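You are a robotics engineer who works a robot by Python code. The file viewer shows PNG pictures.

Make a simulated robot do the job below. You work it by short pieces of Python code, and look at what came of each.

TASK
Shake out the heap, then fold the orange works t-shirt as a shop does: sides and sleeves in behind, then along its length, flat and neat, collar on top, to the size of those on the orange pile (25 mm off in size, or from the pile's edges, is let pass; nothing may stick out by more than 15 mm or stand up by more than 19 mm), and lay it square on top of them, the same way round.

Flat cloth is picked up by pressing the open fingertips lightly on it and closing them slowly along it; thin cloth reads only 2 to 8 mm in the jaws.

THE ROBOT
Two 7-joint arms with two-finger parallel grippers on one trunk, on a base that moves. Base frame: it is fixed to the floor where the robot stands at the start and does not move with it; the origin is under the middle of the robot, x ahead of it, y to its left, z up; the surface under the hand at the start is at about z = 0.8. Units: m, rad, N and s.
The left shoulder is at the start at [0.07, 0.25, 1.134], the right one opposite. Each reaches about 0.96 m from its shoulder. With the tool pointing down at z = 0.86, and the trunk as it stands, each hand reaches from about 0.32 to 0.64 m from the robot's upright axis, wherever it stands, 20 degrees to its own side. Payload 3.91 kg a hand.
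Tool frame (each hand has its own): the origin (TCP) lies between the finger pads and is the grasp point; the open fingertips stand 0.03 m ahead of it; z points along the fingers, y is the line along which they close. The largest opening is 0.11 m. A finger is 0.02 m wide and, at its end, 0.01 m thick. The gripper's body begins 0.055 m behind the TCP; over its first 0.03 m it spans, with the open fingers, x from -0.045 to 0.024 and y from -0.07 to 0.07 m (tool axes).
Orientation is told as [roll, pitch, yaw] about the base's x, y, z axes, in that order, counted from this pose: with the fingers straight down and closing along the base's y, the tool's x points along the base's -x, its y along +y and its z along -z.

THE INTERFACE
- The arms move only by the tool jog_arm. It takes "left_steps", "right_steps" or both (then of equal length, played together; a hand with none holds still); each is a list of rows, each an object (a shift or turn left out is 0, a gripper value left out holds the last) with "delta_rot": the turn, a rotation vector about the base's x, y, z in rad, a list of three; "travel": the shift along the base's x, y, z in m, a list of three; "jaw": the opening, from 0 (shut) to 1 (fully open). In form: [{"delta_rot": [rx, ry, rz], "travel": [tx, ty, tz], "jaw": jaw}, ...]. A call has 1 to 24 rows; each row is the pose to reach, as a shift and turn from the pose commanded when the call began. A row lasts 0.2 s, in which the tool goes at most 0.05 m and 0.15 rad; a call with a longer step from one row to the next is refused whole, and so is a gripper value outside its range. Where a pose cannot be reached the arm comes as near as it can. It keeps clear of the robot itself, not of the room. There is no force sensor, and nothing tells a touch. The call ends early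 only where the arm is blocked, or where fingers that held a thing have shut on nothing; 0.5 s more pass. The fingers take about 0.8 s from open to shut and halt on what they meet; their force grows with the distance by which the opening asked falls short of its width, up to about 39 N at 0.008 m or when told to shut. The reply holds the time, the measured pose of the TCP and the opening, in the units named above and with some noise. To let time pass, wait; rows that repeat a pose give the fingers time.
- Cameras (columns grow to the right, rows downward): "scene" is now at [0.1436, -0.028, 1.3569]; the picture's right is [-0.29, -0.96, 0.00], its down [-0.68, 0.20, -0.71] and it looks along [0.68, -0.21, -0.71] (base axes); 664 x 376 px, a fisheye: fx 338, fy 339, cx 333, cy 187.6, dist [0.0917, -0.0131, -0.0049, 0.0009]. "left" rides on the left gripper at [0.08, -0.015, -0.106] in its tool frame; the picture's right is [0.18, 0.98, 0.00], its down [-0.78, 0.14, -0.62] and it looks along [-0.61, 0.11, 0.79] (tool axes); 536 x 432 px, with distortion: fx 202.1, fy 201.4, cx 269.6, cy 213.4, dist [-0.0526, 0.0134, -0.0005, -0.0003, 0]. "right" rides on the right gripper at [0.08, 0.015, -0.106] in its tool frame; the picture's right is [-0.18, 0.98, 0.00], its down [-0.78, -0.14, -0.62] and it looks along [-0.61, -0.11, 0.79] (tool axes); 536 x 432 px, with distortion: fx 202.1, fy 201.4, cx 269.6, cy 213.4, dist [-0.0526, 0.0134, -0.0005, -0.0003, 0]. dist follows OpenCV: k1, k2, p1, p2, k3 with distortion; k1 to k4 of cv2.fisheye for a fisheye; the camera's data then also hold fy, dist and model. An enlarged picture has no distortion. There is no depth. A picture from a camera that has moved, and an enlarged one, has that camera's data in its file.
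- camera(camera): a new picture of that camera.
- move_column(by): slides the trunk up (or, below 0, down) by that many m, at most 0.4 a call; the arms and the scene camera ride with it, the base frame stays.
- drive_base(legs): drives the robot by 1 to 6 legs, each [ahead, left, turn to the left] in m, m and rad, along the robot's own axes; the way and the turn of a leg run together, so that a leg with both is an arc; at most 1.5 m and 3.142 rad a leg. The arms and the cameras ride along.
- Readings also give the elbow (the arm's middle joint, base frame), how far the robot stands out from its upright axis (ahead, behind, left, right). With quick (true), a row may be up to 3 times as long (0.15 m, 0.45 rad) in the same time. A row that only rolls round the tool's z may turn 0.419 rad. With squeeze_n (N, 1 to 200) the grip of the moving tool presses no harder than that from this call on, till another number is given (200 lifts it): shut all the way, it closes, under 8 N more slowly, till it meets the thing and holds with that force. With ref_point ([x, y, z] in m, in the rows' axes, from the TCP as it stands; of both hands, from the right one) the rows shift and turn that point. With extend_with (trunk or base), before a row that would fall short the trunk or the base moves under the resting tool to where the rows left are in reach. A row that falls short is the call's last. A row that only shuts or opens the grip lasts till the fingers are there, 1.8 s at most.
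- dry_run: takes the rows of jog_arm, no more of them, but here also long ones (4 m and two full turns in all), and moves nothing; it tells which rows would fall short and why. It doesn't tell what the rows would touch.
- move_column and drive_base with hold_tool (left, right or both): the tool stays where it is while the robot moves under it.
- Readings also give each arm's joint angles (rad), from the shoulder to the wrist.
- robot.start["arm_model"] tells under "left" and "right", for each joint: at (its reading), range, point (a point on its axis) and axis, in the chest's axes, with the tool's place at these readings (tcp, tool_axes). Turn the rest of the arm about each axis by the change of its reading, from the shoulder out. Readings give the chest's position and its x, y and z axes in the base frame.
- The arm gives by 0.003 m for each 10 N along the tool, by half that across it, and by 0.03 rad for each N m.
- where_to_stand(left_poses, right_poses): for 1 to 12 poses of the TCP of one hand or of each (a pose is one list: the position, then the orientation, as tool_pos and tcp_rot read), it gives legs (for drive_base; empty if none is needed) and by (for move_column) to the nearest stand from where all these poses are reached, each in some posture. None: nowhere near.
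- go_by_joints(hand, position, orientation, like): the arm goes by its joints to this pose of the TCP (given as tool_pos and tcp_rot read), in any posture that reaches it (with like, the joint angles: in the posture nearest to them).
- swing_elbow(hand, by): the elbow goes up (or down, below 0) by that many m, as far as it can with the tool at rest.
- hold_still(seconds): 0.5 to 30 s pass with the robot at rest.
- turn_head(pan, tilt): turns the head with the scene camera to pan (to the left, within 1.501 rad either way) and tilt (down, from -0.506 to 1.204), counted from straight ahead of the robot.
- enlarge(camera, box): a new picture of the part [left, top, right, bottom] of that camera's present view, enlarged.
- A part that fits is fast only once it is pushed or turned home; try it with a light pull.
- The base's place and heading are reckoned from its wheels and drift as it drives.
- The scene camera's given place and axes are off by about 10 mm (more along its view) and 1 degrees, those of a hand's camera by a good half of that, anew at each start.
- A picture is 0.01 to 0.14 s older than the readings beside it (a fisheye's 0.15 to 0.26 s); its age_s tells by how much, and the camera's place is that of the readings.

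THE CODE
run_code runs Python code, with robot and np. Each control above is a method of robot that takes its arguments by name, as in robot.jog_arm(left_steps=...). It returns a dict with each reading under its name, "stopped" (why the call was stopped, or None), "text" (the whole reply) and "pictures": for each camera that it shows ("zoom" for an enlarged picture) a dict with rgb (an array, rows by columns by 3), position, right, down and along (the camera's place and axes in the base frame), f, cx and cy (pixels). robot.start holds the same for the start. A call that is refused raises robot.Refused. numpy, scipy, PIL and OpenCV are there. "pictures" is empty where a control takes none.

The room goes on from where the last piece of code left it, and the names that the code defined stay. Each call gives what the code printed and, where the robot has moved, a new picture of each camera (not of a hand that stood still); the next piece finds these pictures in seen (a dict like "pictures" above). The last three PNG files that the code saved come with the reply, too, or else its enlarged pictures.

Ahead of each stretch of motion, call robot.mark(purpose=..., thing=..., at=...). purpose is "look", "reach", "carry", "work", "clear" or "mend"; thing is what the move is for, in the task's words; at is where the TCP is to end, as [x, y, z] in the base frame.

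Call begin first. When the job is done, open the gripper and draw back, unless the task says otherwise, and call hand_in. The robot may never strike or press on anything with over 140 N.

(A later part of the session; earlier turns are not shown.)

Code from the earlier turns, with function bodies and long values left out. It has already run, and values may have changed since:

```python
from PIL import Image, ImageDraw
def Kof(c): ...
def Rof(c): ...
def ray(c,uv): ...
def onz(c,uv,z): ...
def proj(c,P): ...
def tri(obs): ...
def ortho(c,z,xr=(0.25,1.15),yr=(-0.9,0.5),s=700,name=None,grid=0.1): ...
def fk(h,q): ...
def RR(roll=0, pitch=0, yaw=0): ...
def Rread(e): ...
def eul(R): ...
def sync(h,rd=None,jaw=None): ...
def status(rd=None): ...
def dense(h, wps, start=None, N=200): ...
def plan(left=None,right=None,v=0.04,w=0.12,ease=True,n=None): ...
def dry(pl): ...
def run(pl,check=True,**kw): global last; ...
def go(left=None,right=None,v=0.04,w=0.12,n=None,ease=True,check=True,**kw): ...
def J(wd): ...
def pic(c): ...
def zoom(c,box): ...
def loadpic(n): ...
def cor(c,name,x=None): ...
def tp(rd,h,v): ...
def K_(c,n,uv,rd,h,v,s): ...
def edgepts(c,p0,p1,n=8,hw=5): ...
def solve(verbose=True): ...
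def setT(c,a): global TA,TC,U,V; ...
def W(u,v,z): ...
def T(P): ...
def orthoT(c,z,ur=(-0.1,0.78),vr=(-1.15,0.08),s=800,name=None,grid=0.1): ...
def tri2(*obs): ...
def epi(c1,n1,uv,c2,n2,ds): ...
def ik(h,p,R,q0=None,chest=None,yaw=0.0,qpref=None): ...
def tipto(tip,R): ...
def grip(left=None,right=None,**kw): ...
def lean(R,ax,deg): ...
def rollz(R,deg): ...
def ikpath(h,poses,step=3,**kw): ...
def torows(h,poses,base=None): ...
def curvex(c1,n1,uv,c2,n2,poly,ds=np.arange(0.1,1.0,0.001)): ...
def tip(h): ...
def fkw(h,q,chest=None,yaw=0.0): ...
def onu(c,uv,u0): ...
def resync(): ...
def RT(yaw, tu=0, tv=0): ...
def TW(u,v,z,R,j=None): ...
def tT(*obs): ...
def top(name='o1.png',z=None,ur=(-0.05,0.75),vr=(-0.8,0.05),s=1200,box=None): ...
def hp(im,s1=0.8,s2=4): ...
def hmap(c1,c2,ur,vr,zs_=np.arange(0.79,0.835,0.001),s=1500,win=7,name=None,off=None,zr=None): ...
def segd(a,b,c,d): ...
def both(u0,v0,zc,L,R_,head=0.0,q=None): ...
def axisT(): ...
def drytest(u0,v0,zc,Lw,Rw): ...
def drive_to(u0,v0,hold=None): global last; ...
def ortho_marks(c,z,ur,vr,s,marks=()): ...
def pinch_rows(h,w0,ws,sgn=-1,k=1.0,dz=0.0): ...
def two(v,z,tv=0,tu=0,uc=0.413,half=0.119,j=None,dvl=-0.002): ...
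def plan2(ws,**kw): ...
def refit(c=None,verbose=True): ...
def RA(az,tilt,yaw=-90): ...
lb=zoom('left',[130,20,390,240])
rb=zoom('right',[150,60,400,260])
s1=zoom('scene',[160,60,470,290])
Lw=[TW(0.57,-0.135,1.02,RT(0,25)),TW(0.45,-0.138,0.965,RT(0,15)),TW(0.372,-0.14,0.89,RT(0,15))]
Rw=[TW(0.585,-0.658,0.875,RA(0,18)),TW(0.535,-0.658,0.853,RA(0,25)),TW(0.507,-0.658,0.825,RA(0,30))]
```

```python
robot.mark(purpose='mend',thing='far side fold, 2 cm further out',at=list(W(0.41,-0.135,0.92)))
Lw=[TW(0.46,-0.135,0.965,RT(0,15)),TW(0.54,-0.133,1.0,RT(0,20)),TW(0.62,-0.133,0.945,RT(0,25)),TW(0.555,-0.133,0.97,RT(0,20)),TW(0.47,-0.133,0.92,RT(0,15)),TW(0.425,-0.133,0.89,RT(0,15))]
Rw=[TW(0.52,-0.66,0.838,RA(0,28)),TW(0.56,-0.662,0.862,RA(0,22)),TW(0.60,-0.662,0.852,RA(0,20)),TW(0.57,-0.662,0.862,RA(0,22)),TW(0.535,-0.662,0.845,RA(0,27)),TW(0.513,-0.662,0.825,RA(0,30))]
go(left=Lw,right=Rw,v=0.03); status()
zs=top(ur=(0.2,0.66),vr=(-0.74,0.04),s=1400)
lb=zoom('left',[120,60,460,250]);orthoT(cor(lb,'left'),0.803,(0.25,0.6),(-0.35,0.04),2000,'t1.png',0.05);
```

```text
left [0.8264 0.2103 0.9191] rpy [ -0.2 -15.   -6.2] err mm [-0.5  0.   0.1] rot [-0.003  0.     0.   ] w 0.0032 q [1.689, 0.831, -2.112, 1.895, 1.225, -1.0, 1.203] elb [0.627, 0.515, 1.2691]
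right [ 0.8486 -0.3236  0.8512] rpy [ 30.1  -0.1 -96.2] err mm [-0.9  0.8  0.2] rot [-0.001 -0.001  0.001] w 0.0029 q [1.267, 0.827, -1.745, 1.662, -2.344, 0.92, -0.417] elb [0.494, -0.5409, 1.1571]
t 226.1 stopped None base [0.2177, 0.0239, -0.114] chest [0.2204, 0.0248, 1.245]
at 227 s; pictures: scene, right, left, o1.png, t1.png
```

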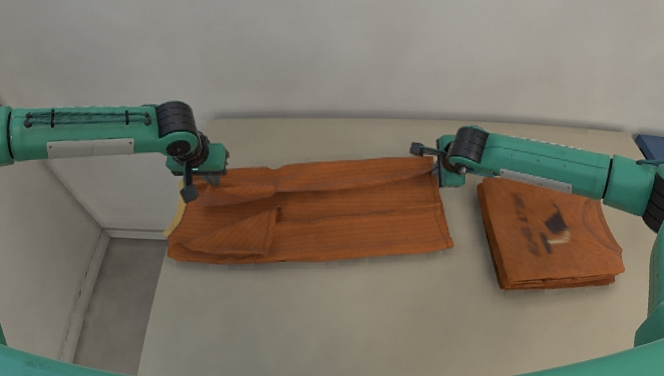

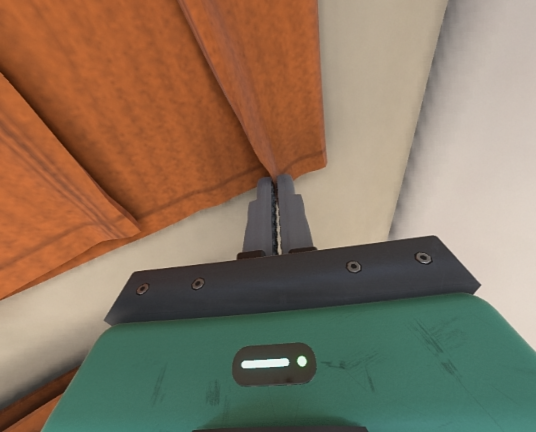

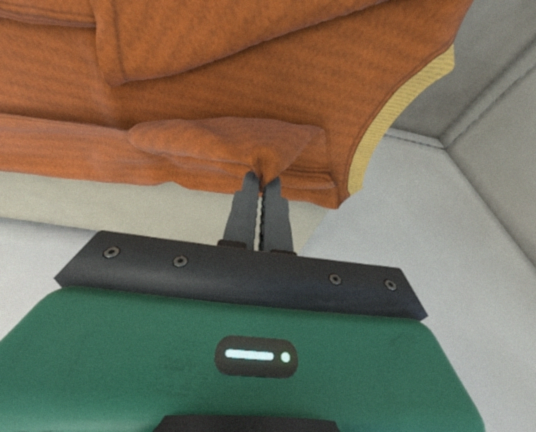

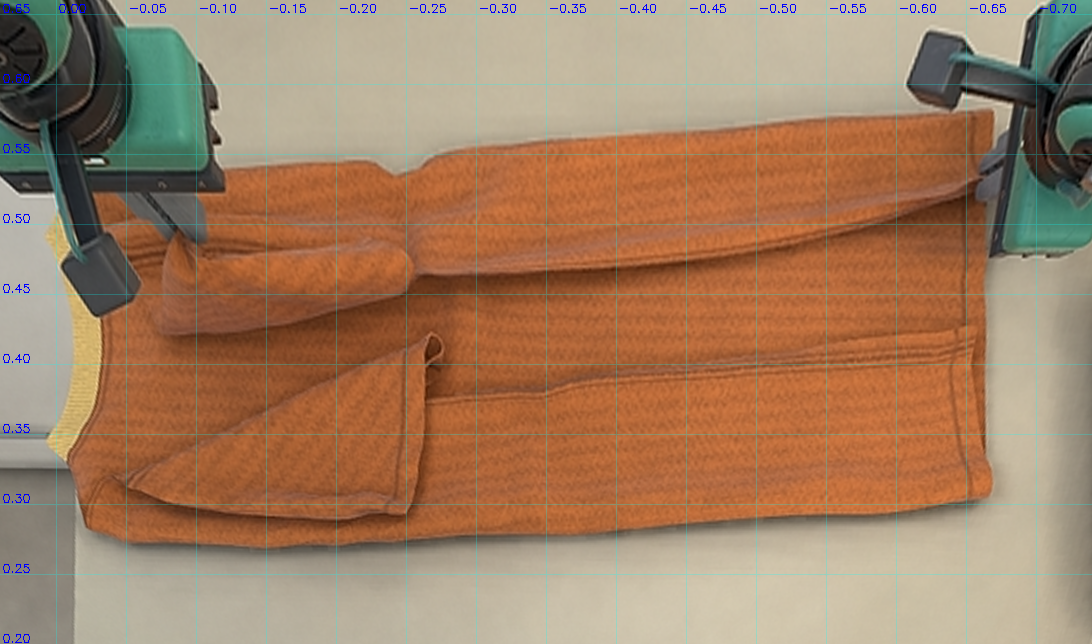

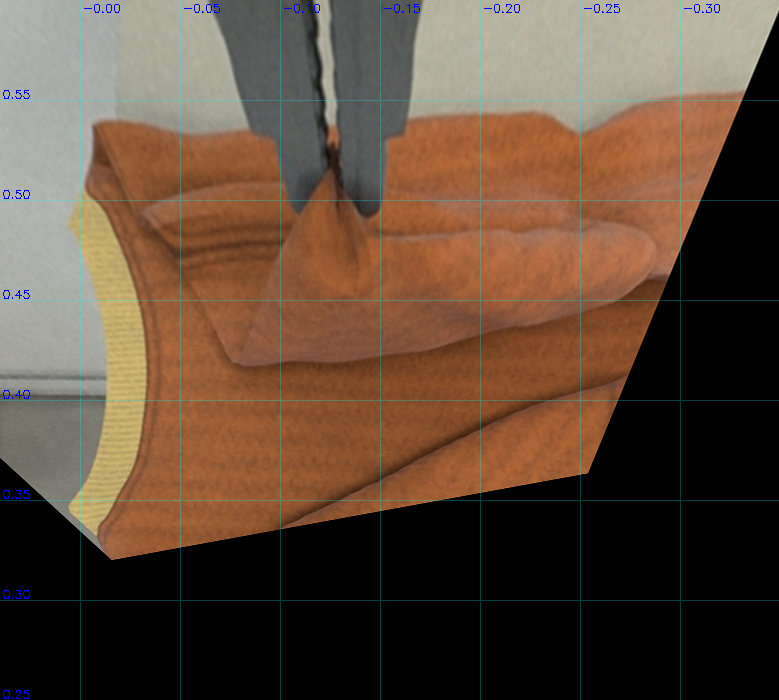

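```python
status()
import inspect
top()
```

```text
left [0.8264 0.2103 0.9191] rpy [ -0.2 -15.   -6.2] err mm [-0.5  0.   0.1] rot [-0.003  0.     0.   ] w 0.0032 q [1.689, 0.831, -2.112, 1.895, 1.225, -1.0, 1.203] elb [0.627, 0.515, 1.2691]
right [ 0.8486 -0.3236  0.8512] rpy [ 30.1  -0.1 -96.2] err mm [-0.9  0.8  0.2] rot [-0.001 -0.001  0.001] w 0.0029 q [1.267, 0.827, -1.745, 1.662, -2.344, 0.92, -0.417] elb [0.494, -0.5409, 1.1571]
t 226.1 stopped None base [0.2177, 0.0239, -0.114] chest [0.2204, 0.0248, 1.245]
at 227 s; pictures: o1.png
```

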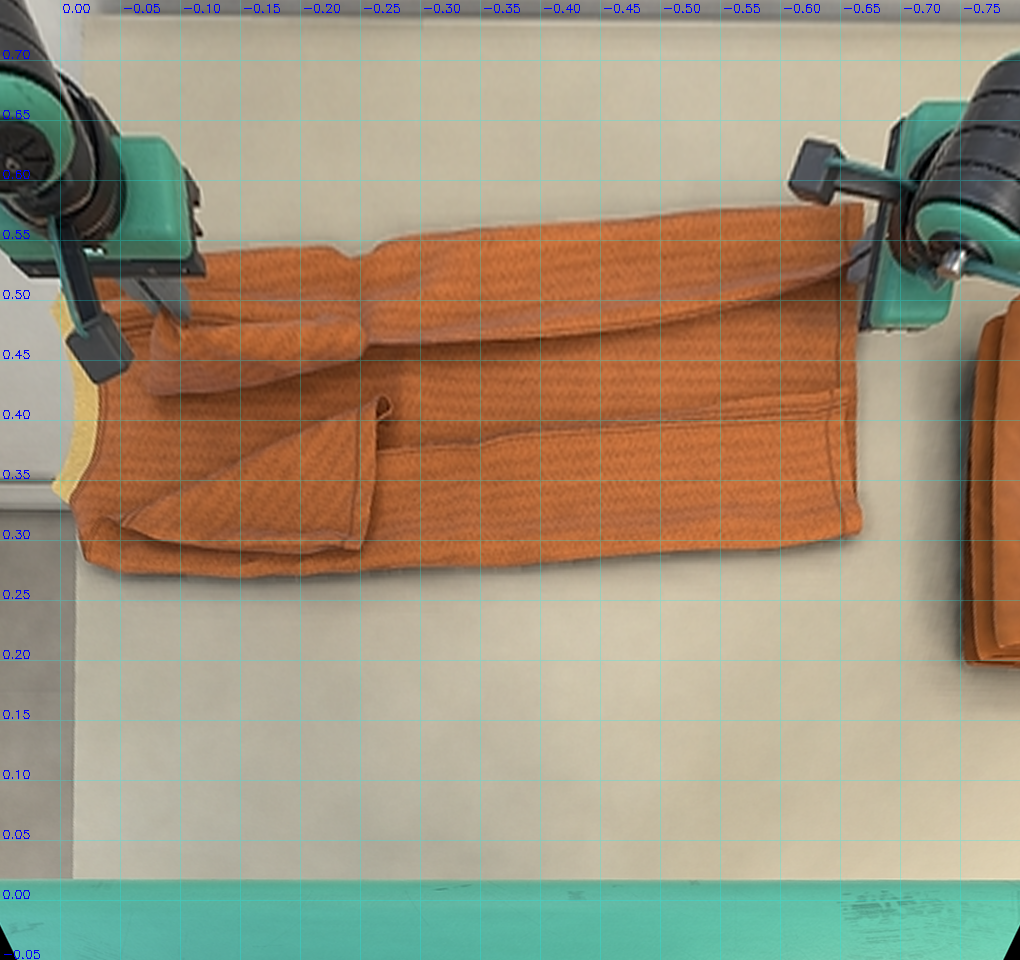

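```python
c=pic('scene'); cl=pic('left'); cr=pic('right')
q=proj(cor(c,'scene'),[W(0.6,0.03,0.9),W(0.25,-0.35,0.8),W(0.6,-0.35,0.8),W(0.25,0.03,0.8)])
print(q)
box=[q[:,0].min(),q[:,1].min(),q[:,0].max(),q[:,1].max()]
z=zoom('scene',box)
Image.fromarray(z['rgb']).save('a.png')
Image.fromarray(cl['rgb']).resize((1072,864),Image.LANCZOS).save('b.png')
Image.fromarray(cr['rgb']).resize((1072,864),Image.LANCZOS).save('c.png')
print(T(tip('left')),T(tip('right')))
```

```text
[[169.11047182 127.42182476]
 [311.99203305 274.08940089]
 [315.18070363 151.17555327]
 [144.5050871  268.92701395]]
[[ 0.425 -0.133  0.89 ]] [[ 0.513 -0.662  0.825]]
at 227 s; pictures: a.png, b.png, c.png
```

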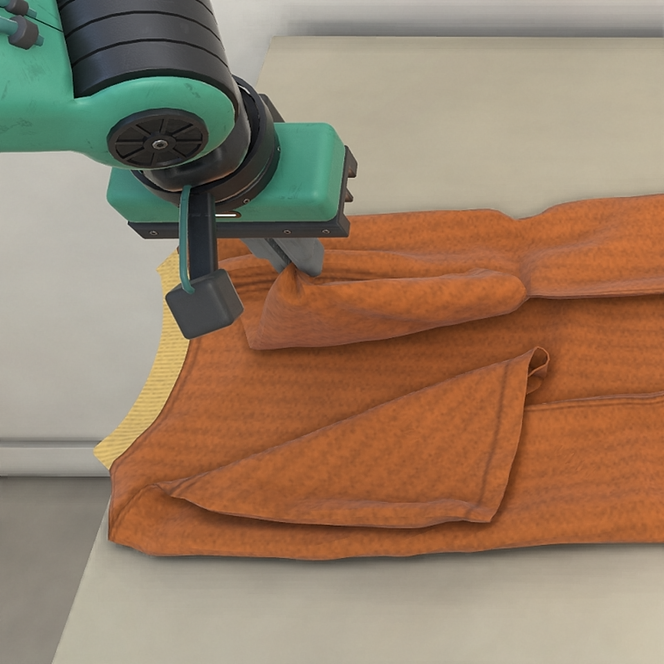

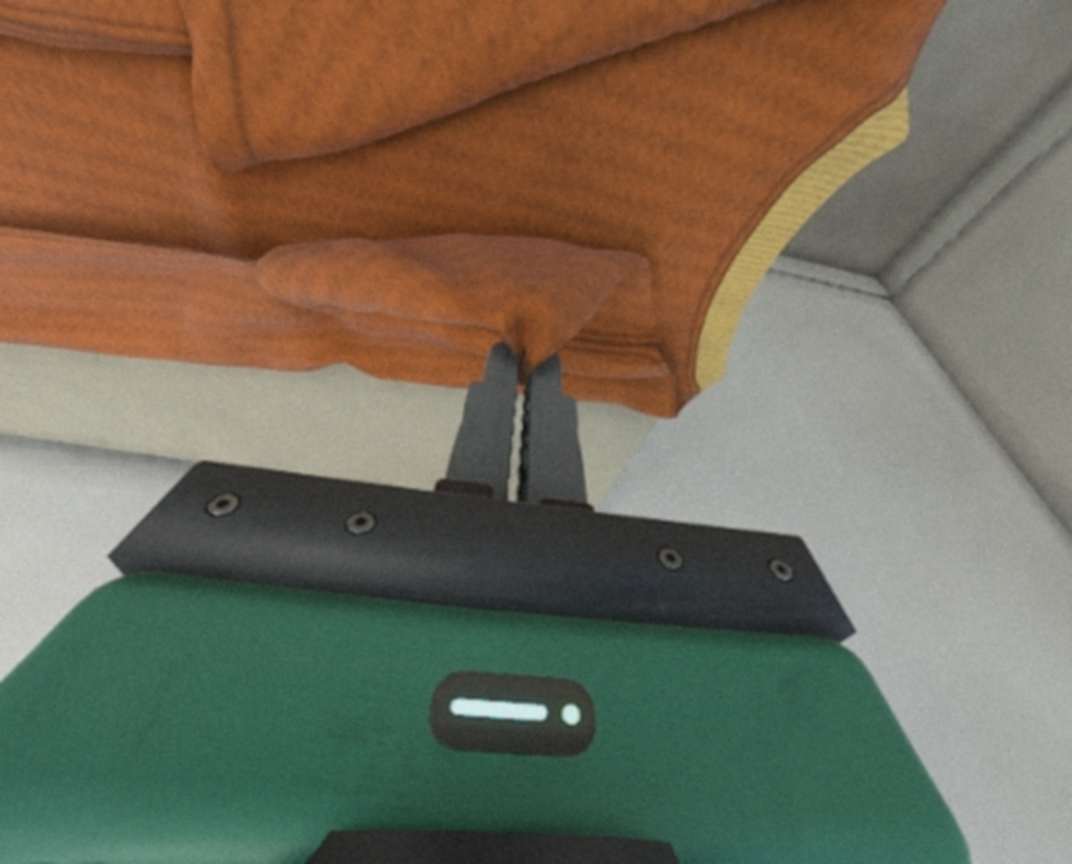

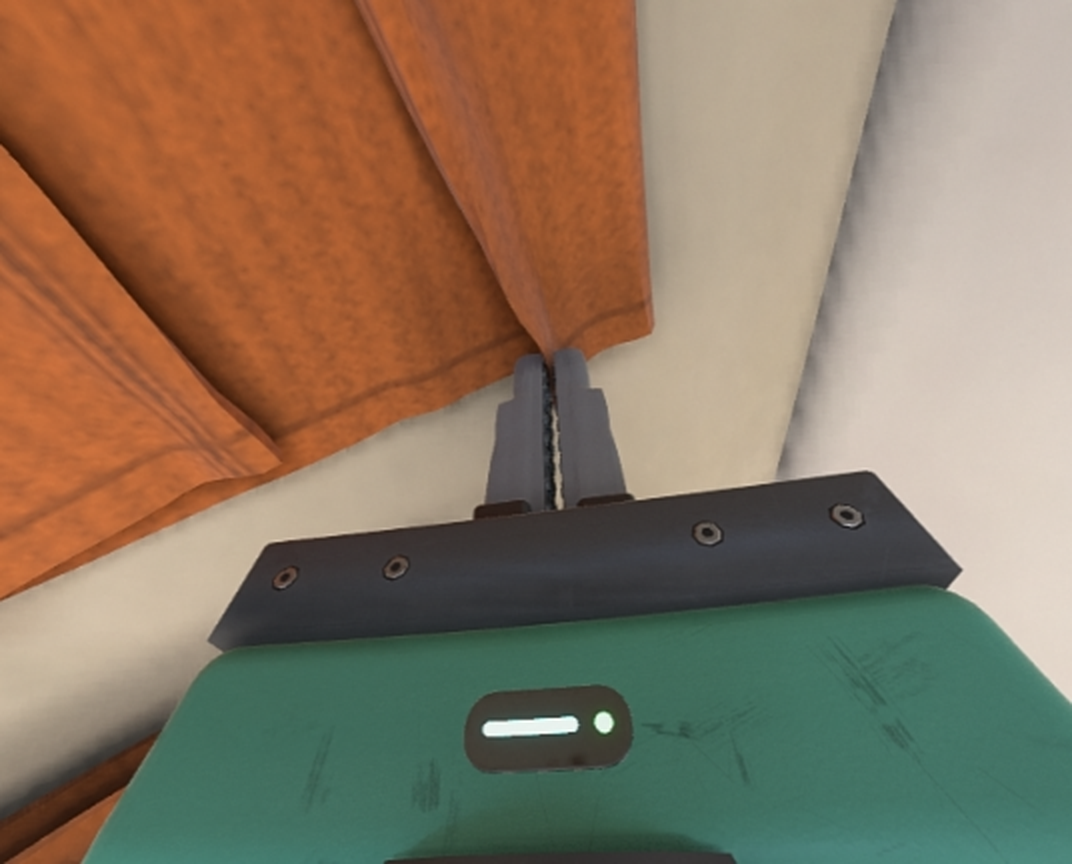

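```python
robot.mark(purpose='work',thing='far sleeve of the orange works t-shirt',at=list(map(float,TW(0.50,-0.222,0.83,RT(-40,0,0))[0])))
L=[TW(0.435,-0.18,0.88,RT(-14,10)),TW(0.467,-0.205,0.862,RT(-28,5))]
Rr=[TW(0.512,-0.665,0.825,RA(0,30)),TW(0.510,-0.668,0.824,RA(0,30))]
pl=plan(left=L,right=Rr,v=0.025,w=0.1)
print(len(pl['left']))
run(pl); status()
z=zoom('scene',box); Image.fromarray(z['rgb']).save('a.png')
top()
```

```text
7
left [0.8656 0.134  0.8909] rpy [  2.2  -4.5 -34.3] err mm [-0.3  0.4 -1. ] rot [-0.004  0.     0.   ] w 0.0032 q [1.625, 0.562, -2.084, 1.585, 1.529, -1.035, 0.56] elb [0.682, 0.4231, 1.255]
right [ 0.8451 -0.3296  0.8504] rpy [ 30.   -0.1 -96.2] err mm [-0.8  0.4  0.4] rot [-0.002 -0.     0.001] w 0.0029 q [1.264, 0.841, -1.745, 1.667, -2.347, 0.913, -0.422] elb [0.489, -0.545, 1.1579]
t 229.0 stopped None base [0.2177, 0.0239, -0.114] chest [0.2208, 0.0244, 1.2457]
at 229 s; pictures: scene, right, left, a.png, o1.png
```

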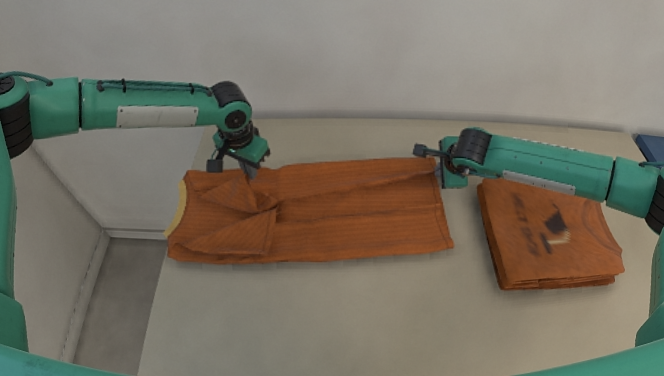

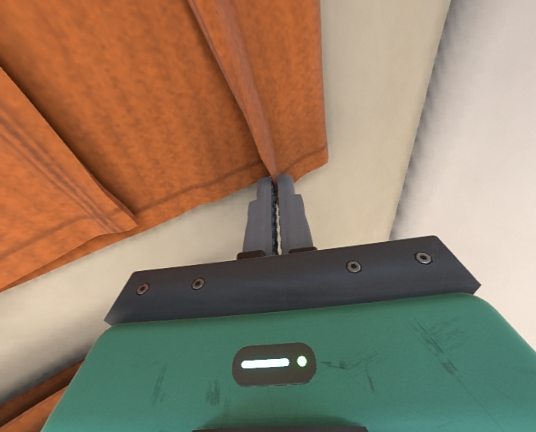

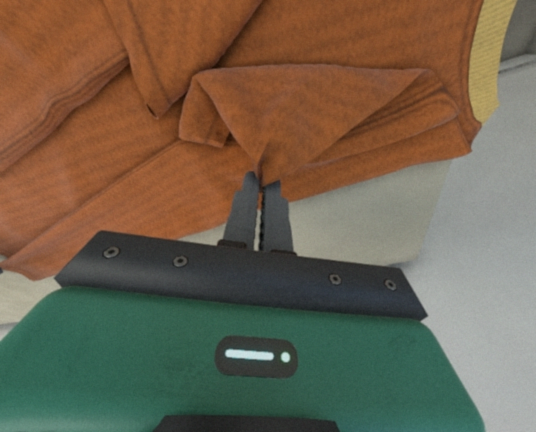

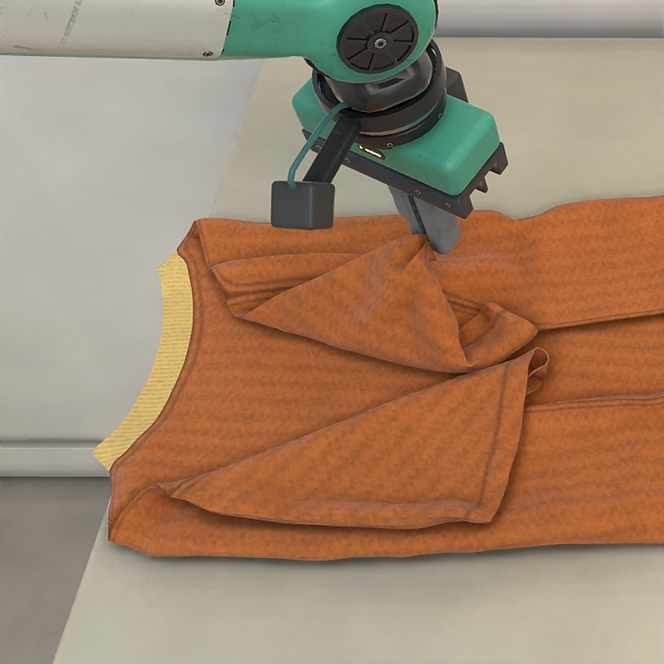

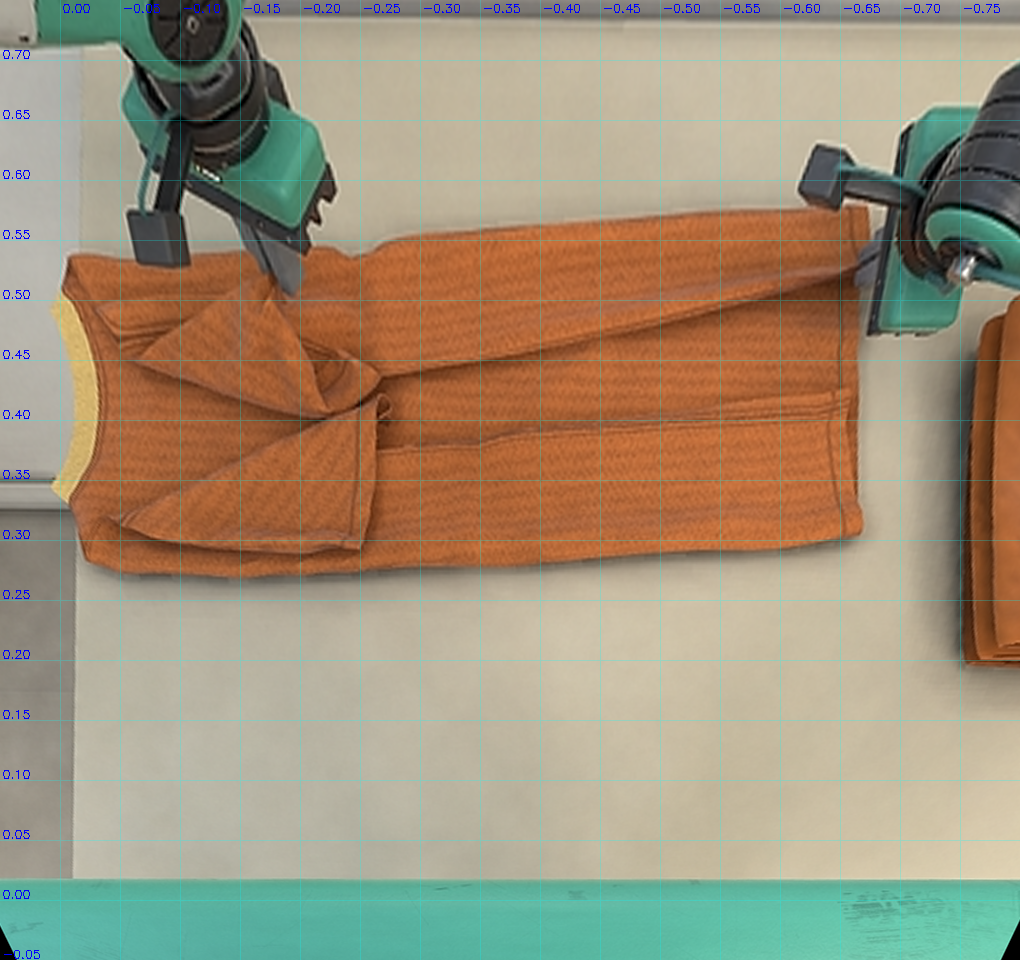

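```python
c=pic('scene'); cl=pic('left')
def bx(c,name,pts,pad=0):
    q=proj(cor(c,name),[W(*p) for p in pts]); return [float(q[:,0].min()-pad),float(q[:,1].min()-pad),float(q[:,0].max()+pad),float(q[:,1].max()+pad)]
b=bx(c,'scene',[(0.55,-0.03,0.85),(0.36,-0.32,0.8),(0.55,-0.32,0.85),(0.36,-0.03,0.8)])
zs=zoom('scene',b); Image.fromarray(zs['rgb']).resize((1000,int(1000*zs['rgb'].shape[0]/zs['rgb'].shape[1])),Image.LANCZOS).save('a.png')
zl=zoom('left',[150,20,330,200]); Image.fromarray(zl['rgb']).resize((900,900),Image.LANCZOS).save('b.png')
Z,Q=hmap(cor(zs,'scene'),cor(cl,'left'),(0.36,0.56),(-0.32,0.0),zs_=np.arange(0.795,0.87,0.0015),name='c.png')
```

```text
off 0.001 parallax [-0.29 -0.27] meanQ 0.45218748
at 229 s; pictures: a.png, b.png, c.png
```

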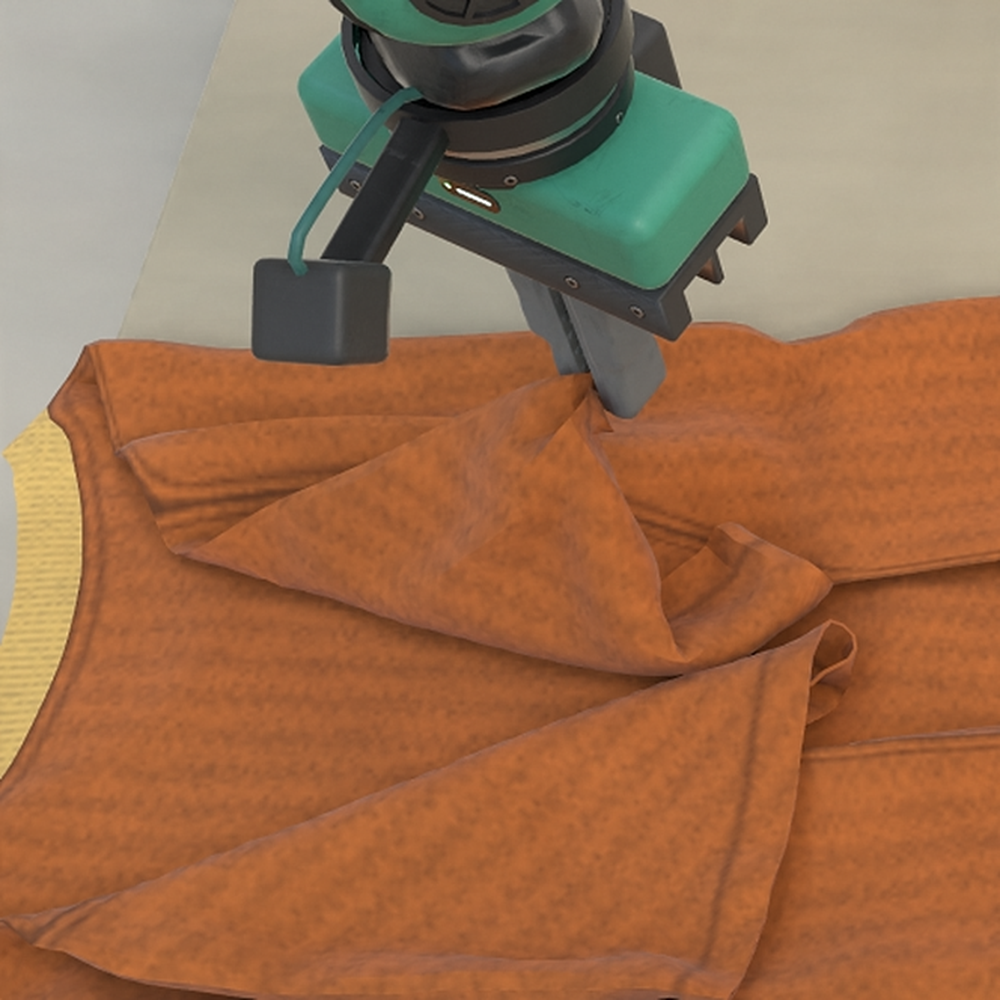

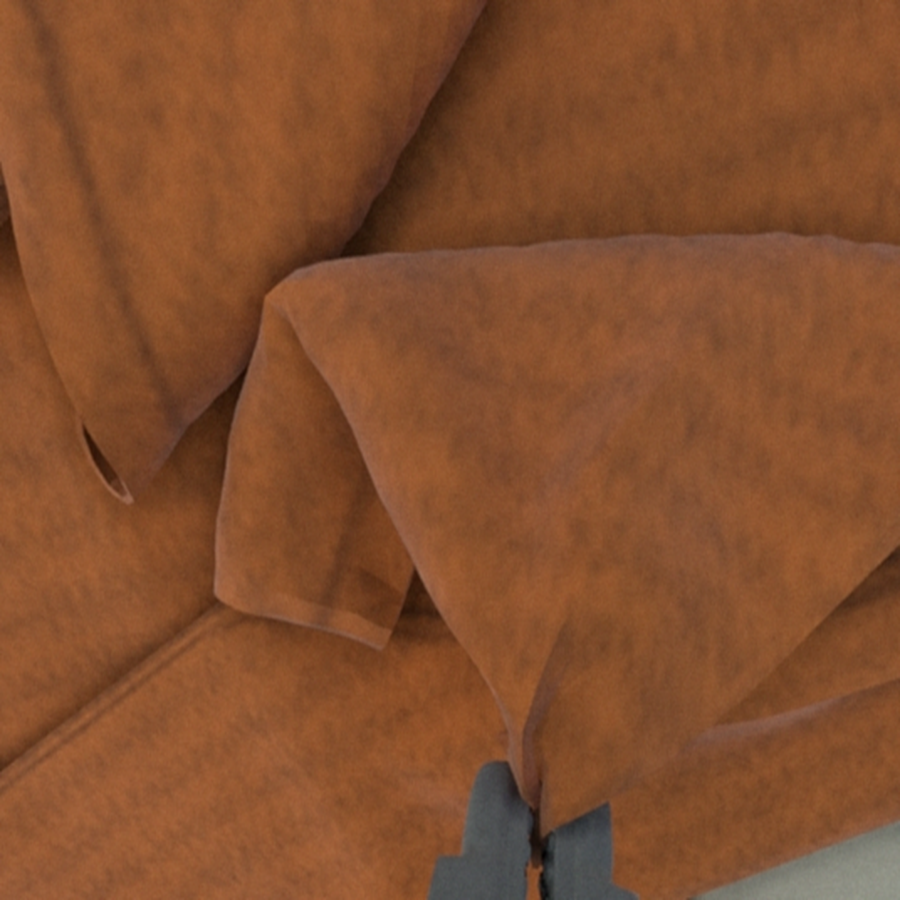

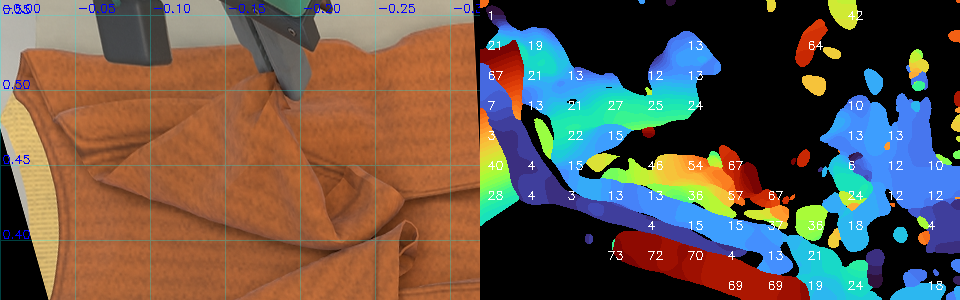

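```python
L=[TW(0.492,-0.219,0.848,RT(-36,0)),TW(0.508,-0.226,0.832,RT(-42,-4,3))]
Rr=[TW(0.505,-0.668,0.820,RA(0,30)),TW(0.500,-0.668,0.816,RA(0,30))]
pl=plan(left=L,right=Rr,v=0.025,w=0.1)
print(len(pl['left']))
run(pl); status()
zs=zoom('scene',b); Image.fromarray(zs['rgb']).resize((1000,int(1000*zs['rgb'].shape[0]/zs['rgb'].shape[1])),Image.LANCZOS).save('a.png')
top()
```

```text
5
left [0.9088 0.106  0.8619] rpy [ -0.4   5.  -48.5] err mm [-0.1 -0.2  0. ] rot [ 0.001 -0.001 -0.003] w 0.0032 q [1.517, 0.377, -2.023, 1.218, 1.705, -1.192, 0.089] elb [0.704, 0.352, 1.217]
right [ 0.8348 -0.3285  0.8426] rpy [ 30.   -0.1 -96.2] err mm [-1.2  0.4  0.6] rot [-0.002 -0.     0.001] w 0.0029 q [1.246, 0.852, -1.747, 1.689, -2.377, 0.911, -0.398] elb [0.4841, -0.547, 1.1541]
t 230.5 stopped None base [0.2177, 0.0239, -0.114] chest [0.2208, 0.0245, 1.2457]
at 231 s; pictures: scene, right, left, a.png, o1.png
```

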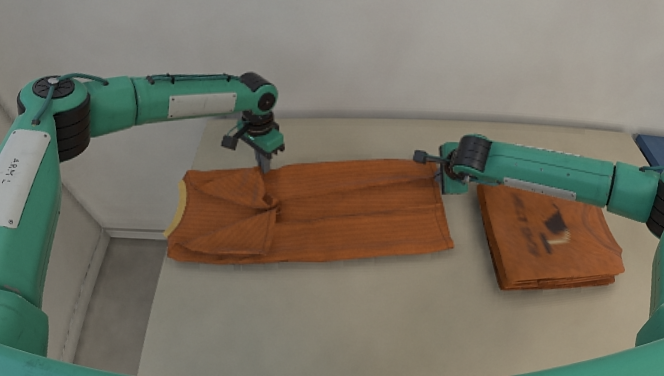

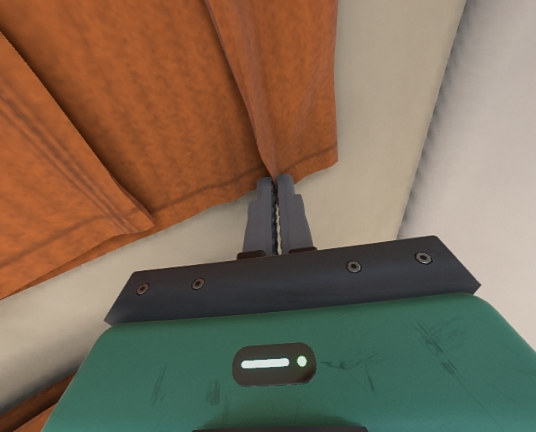

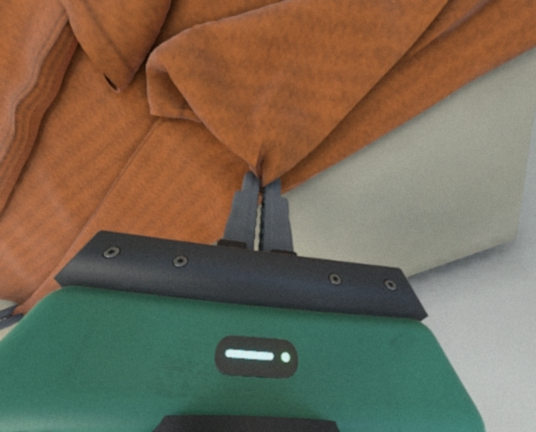

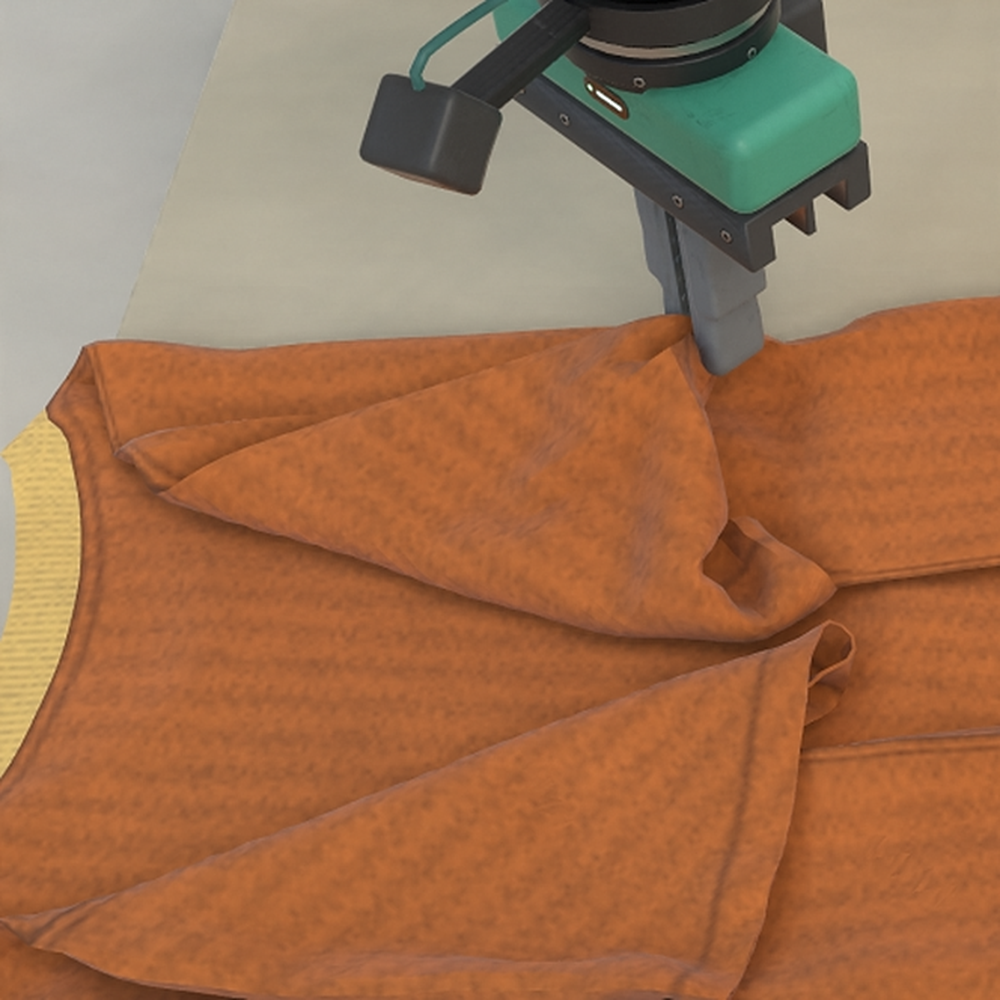

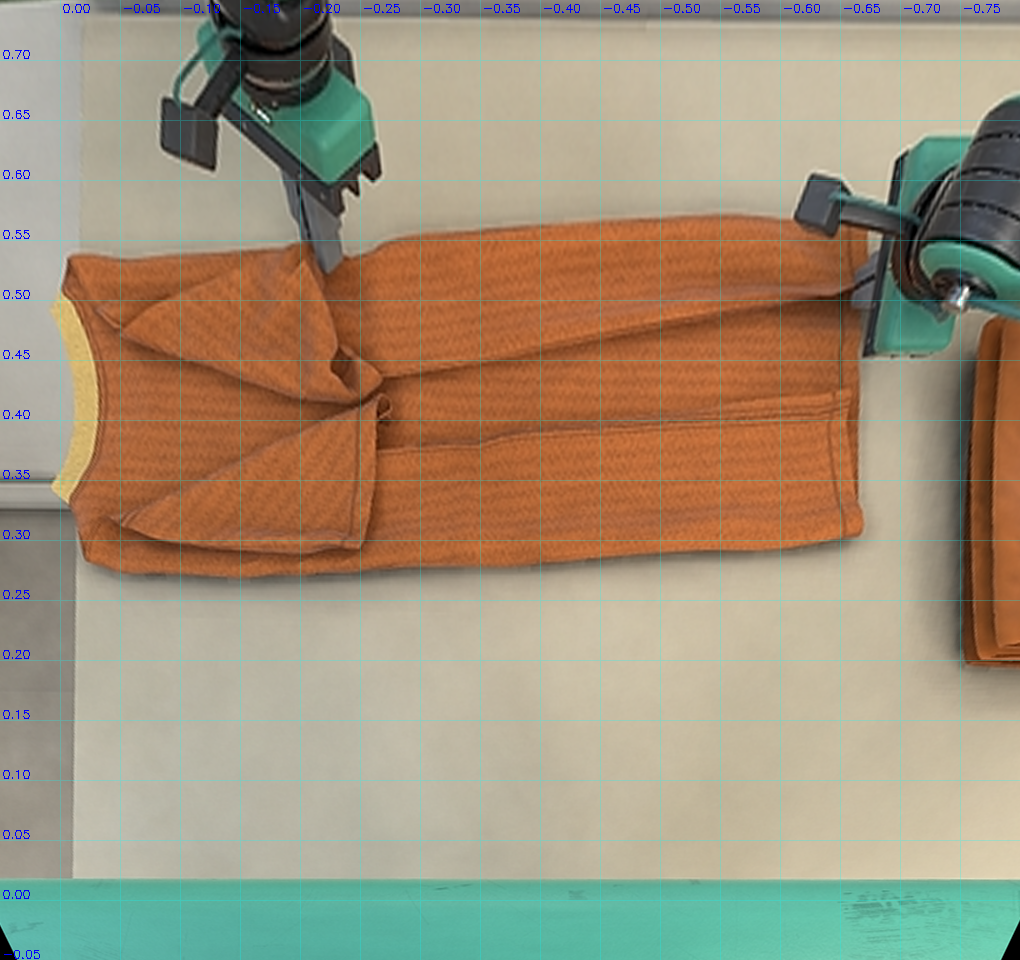

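```python
robot.mark(purpose='work',thing='far sleeve and hem corner of the orange works t-shirt',at=list(map(float,TW(0.510,-0.241,0.822,RT(-44,-4,3))[0])))
RL=RT(-44,-4,3)
L=[TW(0.510,-0.238,0.829,RL),TW(0.510,-0.241,0.822,RL)]
Rr=[TW(0.502,-0.668,0.813,RA(0,30)),TW(0.504,-0.668,0.811,RA(0,30))]
pl=plan(left=L,right=Rr,v=0.015,w=0.1)
run(pl)
robot.mark(purpose='clear',thing='orange works t-shirt',at=list(map(float,TW(0.510,-0.241,0.86,RL)[0])))
pl={'left':[TW(0.510,-0.241,0.822,RL,J(w)) for w in (0.012,0.02,0.028,0.028)],
    'right':[TW(0.504,-0.668,z,RA(0,30),J(w)) for w,z in ((0.012,0.811),(0.016,0.812),(0.018,0.814),(0.018,0.815))]}
run(pl); status()
zs=zoom('scene',b); Image.fromarray(zs['rgb']).resize((1000,int(1000*zs['rgb'].shape[0]/zs['rgb'].shape[1])),Image.LANCZOS).save('a.png')
top()
```

```text
left [0.9097 0.0907 0.8514] rpy [ -0.7   4.9 -50.4] err mm [ 0.5 -0.3 -0.5] rot [-0.002 -0.    -0.   ] w 0.0282 q [1.501, 0.337, -2.035, 1.178, 1.721, -1.178, 0.056] elb [0.7069, 0.3359, 1.2111]
right [ 0.8386 -0.3292  0.8416] rpy [ 29.9   0.1 -96.2] err mm [-1.3  0.1  0.6] rot [0.002 0.001 0.001] w 0.0186 q [1.244, 0.845, -1.745, 1.674, -2.367, 0.906, -0.408] elb [0.4859, -0.5462, 1.1539]
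t 233.4 stopped None base [0.2177, 0.0239, -0.114] chest [0.2211, 0.024, 1.2462]
at 233 s; pictures: scene, right, left, a.png, o1.png
```

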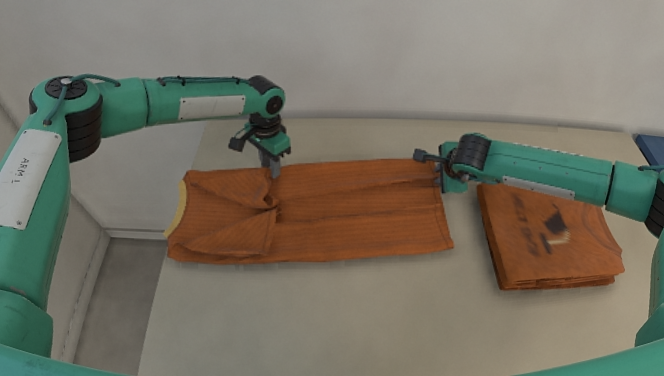

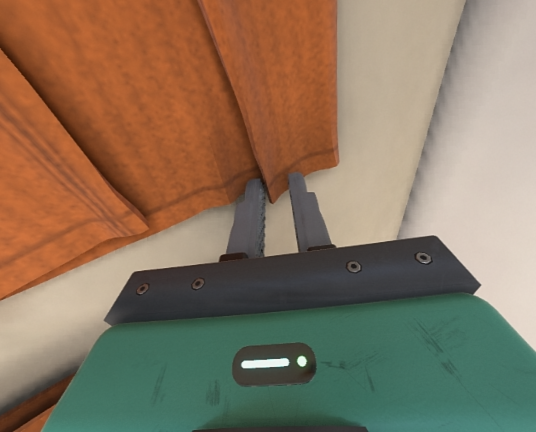

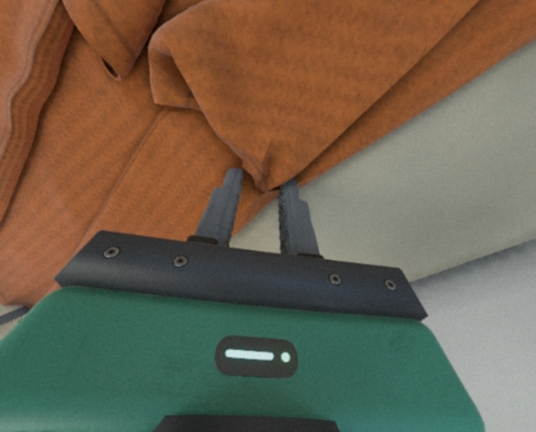

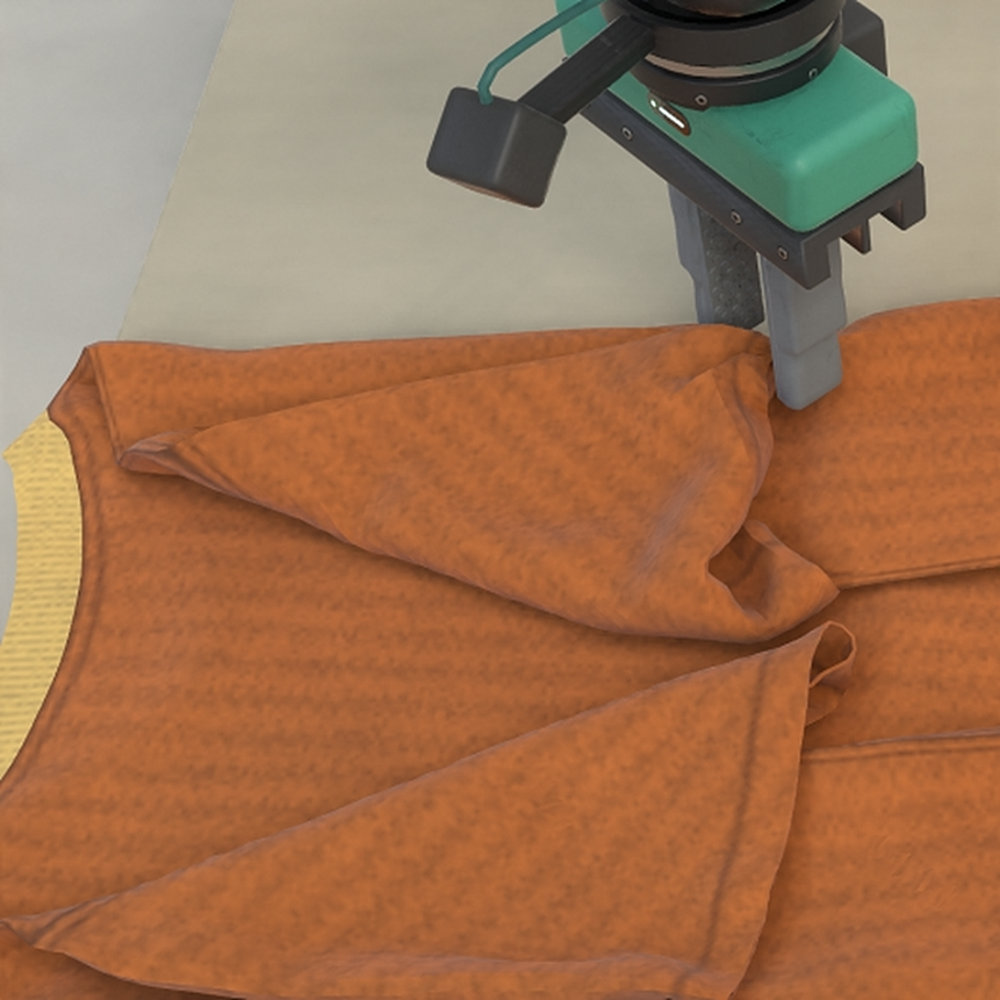

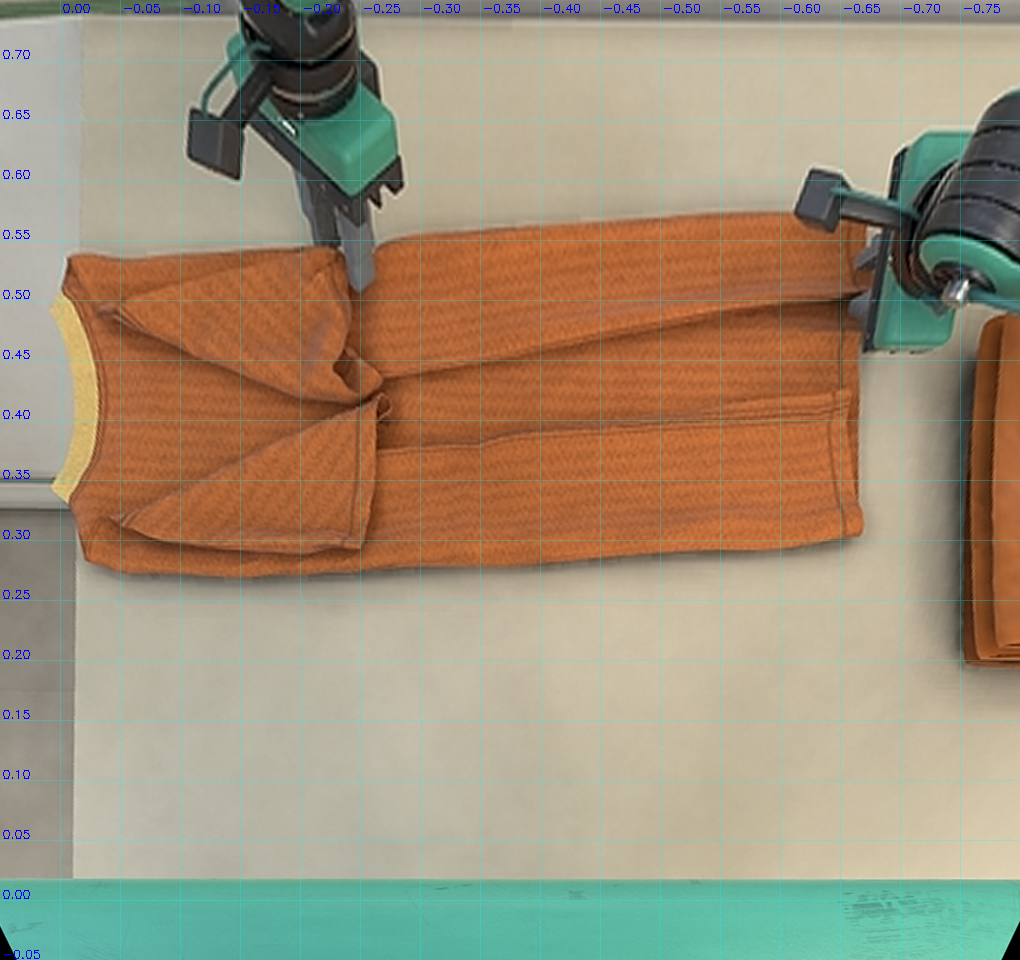

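```python
robot.mark(purpose='clear',thing='orange works t-shirt',at=list(map(float,TW(0.505,-0.26,0.90,RT(-25))[0])))
L=[TW(0.512,-0.243,0.85,RL,J(0.028)),TW(0.505,-0.26,0.90,RT(-28,0,0),J(0.028))]
Rr=[TW(0.504,-0.684,0.84,RA(0,30),J(0.018)),TW(0.47,-0.69,0.89,RT(-68,0,15),J(0.025))]
print(np.round(RA(0,30),2), np.round(RT(-90,0,30),2), np.round(RT(-90,30,0),2))
pl=plan(left=L,right=Rr,v=0.035,w=0.12)
print(dry(pl))
```

```text
[[ 0.11  0.86  0.5 ]
 [ 0.99 -0.09 -0.05]
 [ 0.    0.5  -0.87]] [[ 0.09  0.99  0.05]
 [ 0.86 -0.11  0.5 ]
 [ 0.5  -0.   -0.87]] [[ 0.11  0.86  0.5 ]
 [ 0.99 -0.09 -0.05]
 [ 0.    0.5  -0.87]]
every row is in reach
at 233 s; pictures: scene
```

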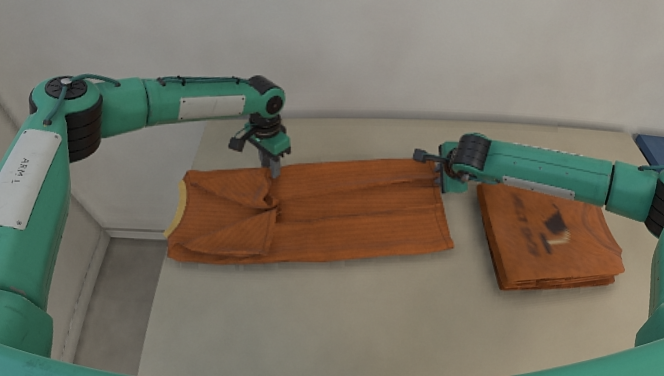

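```python
L=[TW(0.512,-0.243,0.85,RL,J(0.028)),TW(0.505,-0.26,0.90,RT(-28,0,0),J(0.028))]
Rr=[TW(0.487,-0.669,0.838,RA(0,30),J(0.018)),TW(0.44,-0.665,0.885,RT(-70,15,0),J(0.025))]
pl=plan(left=L,right=Rr,v=0.035,w=0.12)
run(pl); status()
c=pic('scene'); cl=pic('left')
b2=bx(c,'scene',[(0.57,0.02,0.85),(0.25,-0.35,0.8),(0.57,-0.35,0.85),(0.25,0.02,0.8)])
zs=zoom('scene',b2); Image.fromarray(zs['rgb']).resize((1000,int(1000*zs['rgb'].shape[0]/zs['rgb'].shape[1])),Image.LANCZOS).save('a.png')
Z,Q=hmap(cor(zs,'scene'),cor(cl,'left'),(0.25,0.57),(-0.36,0.0),zs_=np.arange(0.79,0.845,0.001),name='c.png')
top()
```

```text
left [0.9009 0.0745 0.929 ] rpy [  0.    0.2 -34.4] err mm [ 0.6  0.  -1. ] rot [ 0.002  0.002 -0.002] w 0.0282 q [1.632, 0.396, -2.012, 1.354, 1.723, -1.176, 0.431] elb [0.7029, 0.3591, 1.2609]
right [ 0.7827 -0.3195  0.9148] rpy [ 14.1  -5.4 -76.9] err mm [-1.1  0.7  0.8] rot [-0.006 -0.001 -0.   ] w 0.0246 q [1.456, 0.908, -1.808, 1.834, -1.974, 1.133, -0.881] elb [0.4789, -0.5621, 1.212]
t 235.2 stopped None base [0.2177, 0.0239, -0.114] chest [0.2211, 0.0241, 1.2467]
off 0.002 parallax [-0.8  -0.09] meanQ 0.24653801
at 235 s; pictures: scene, right, left, a.png, c.png, o1.png
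```

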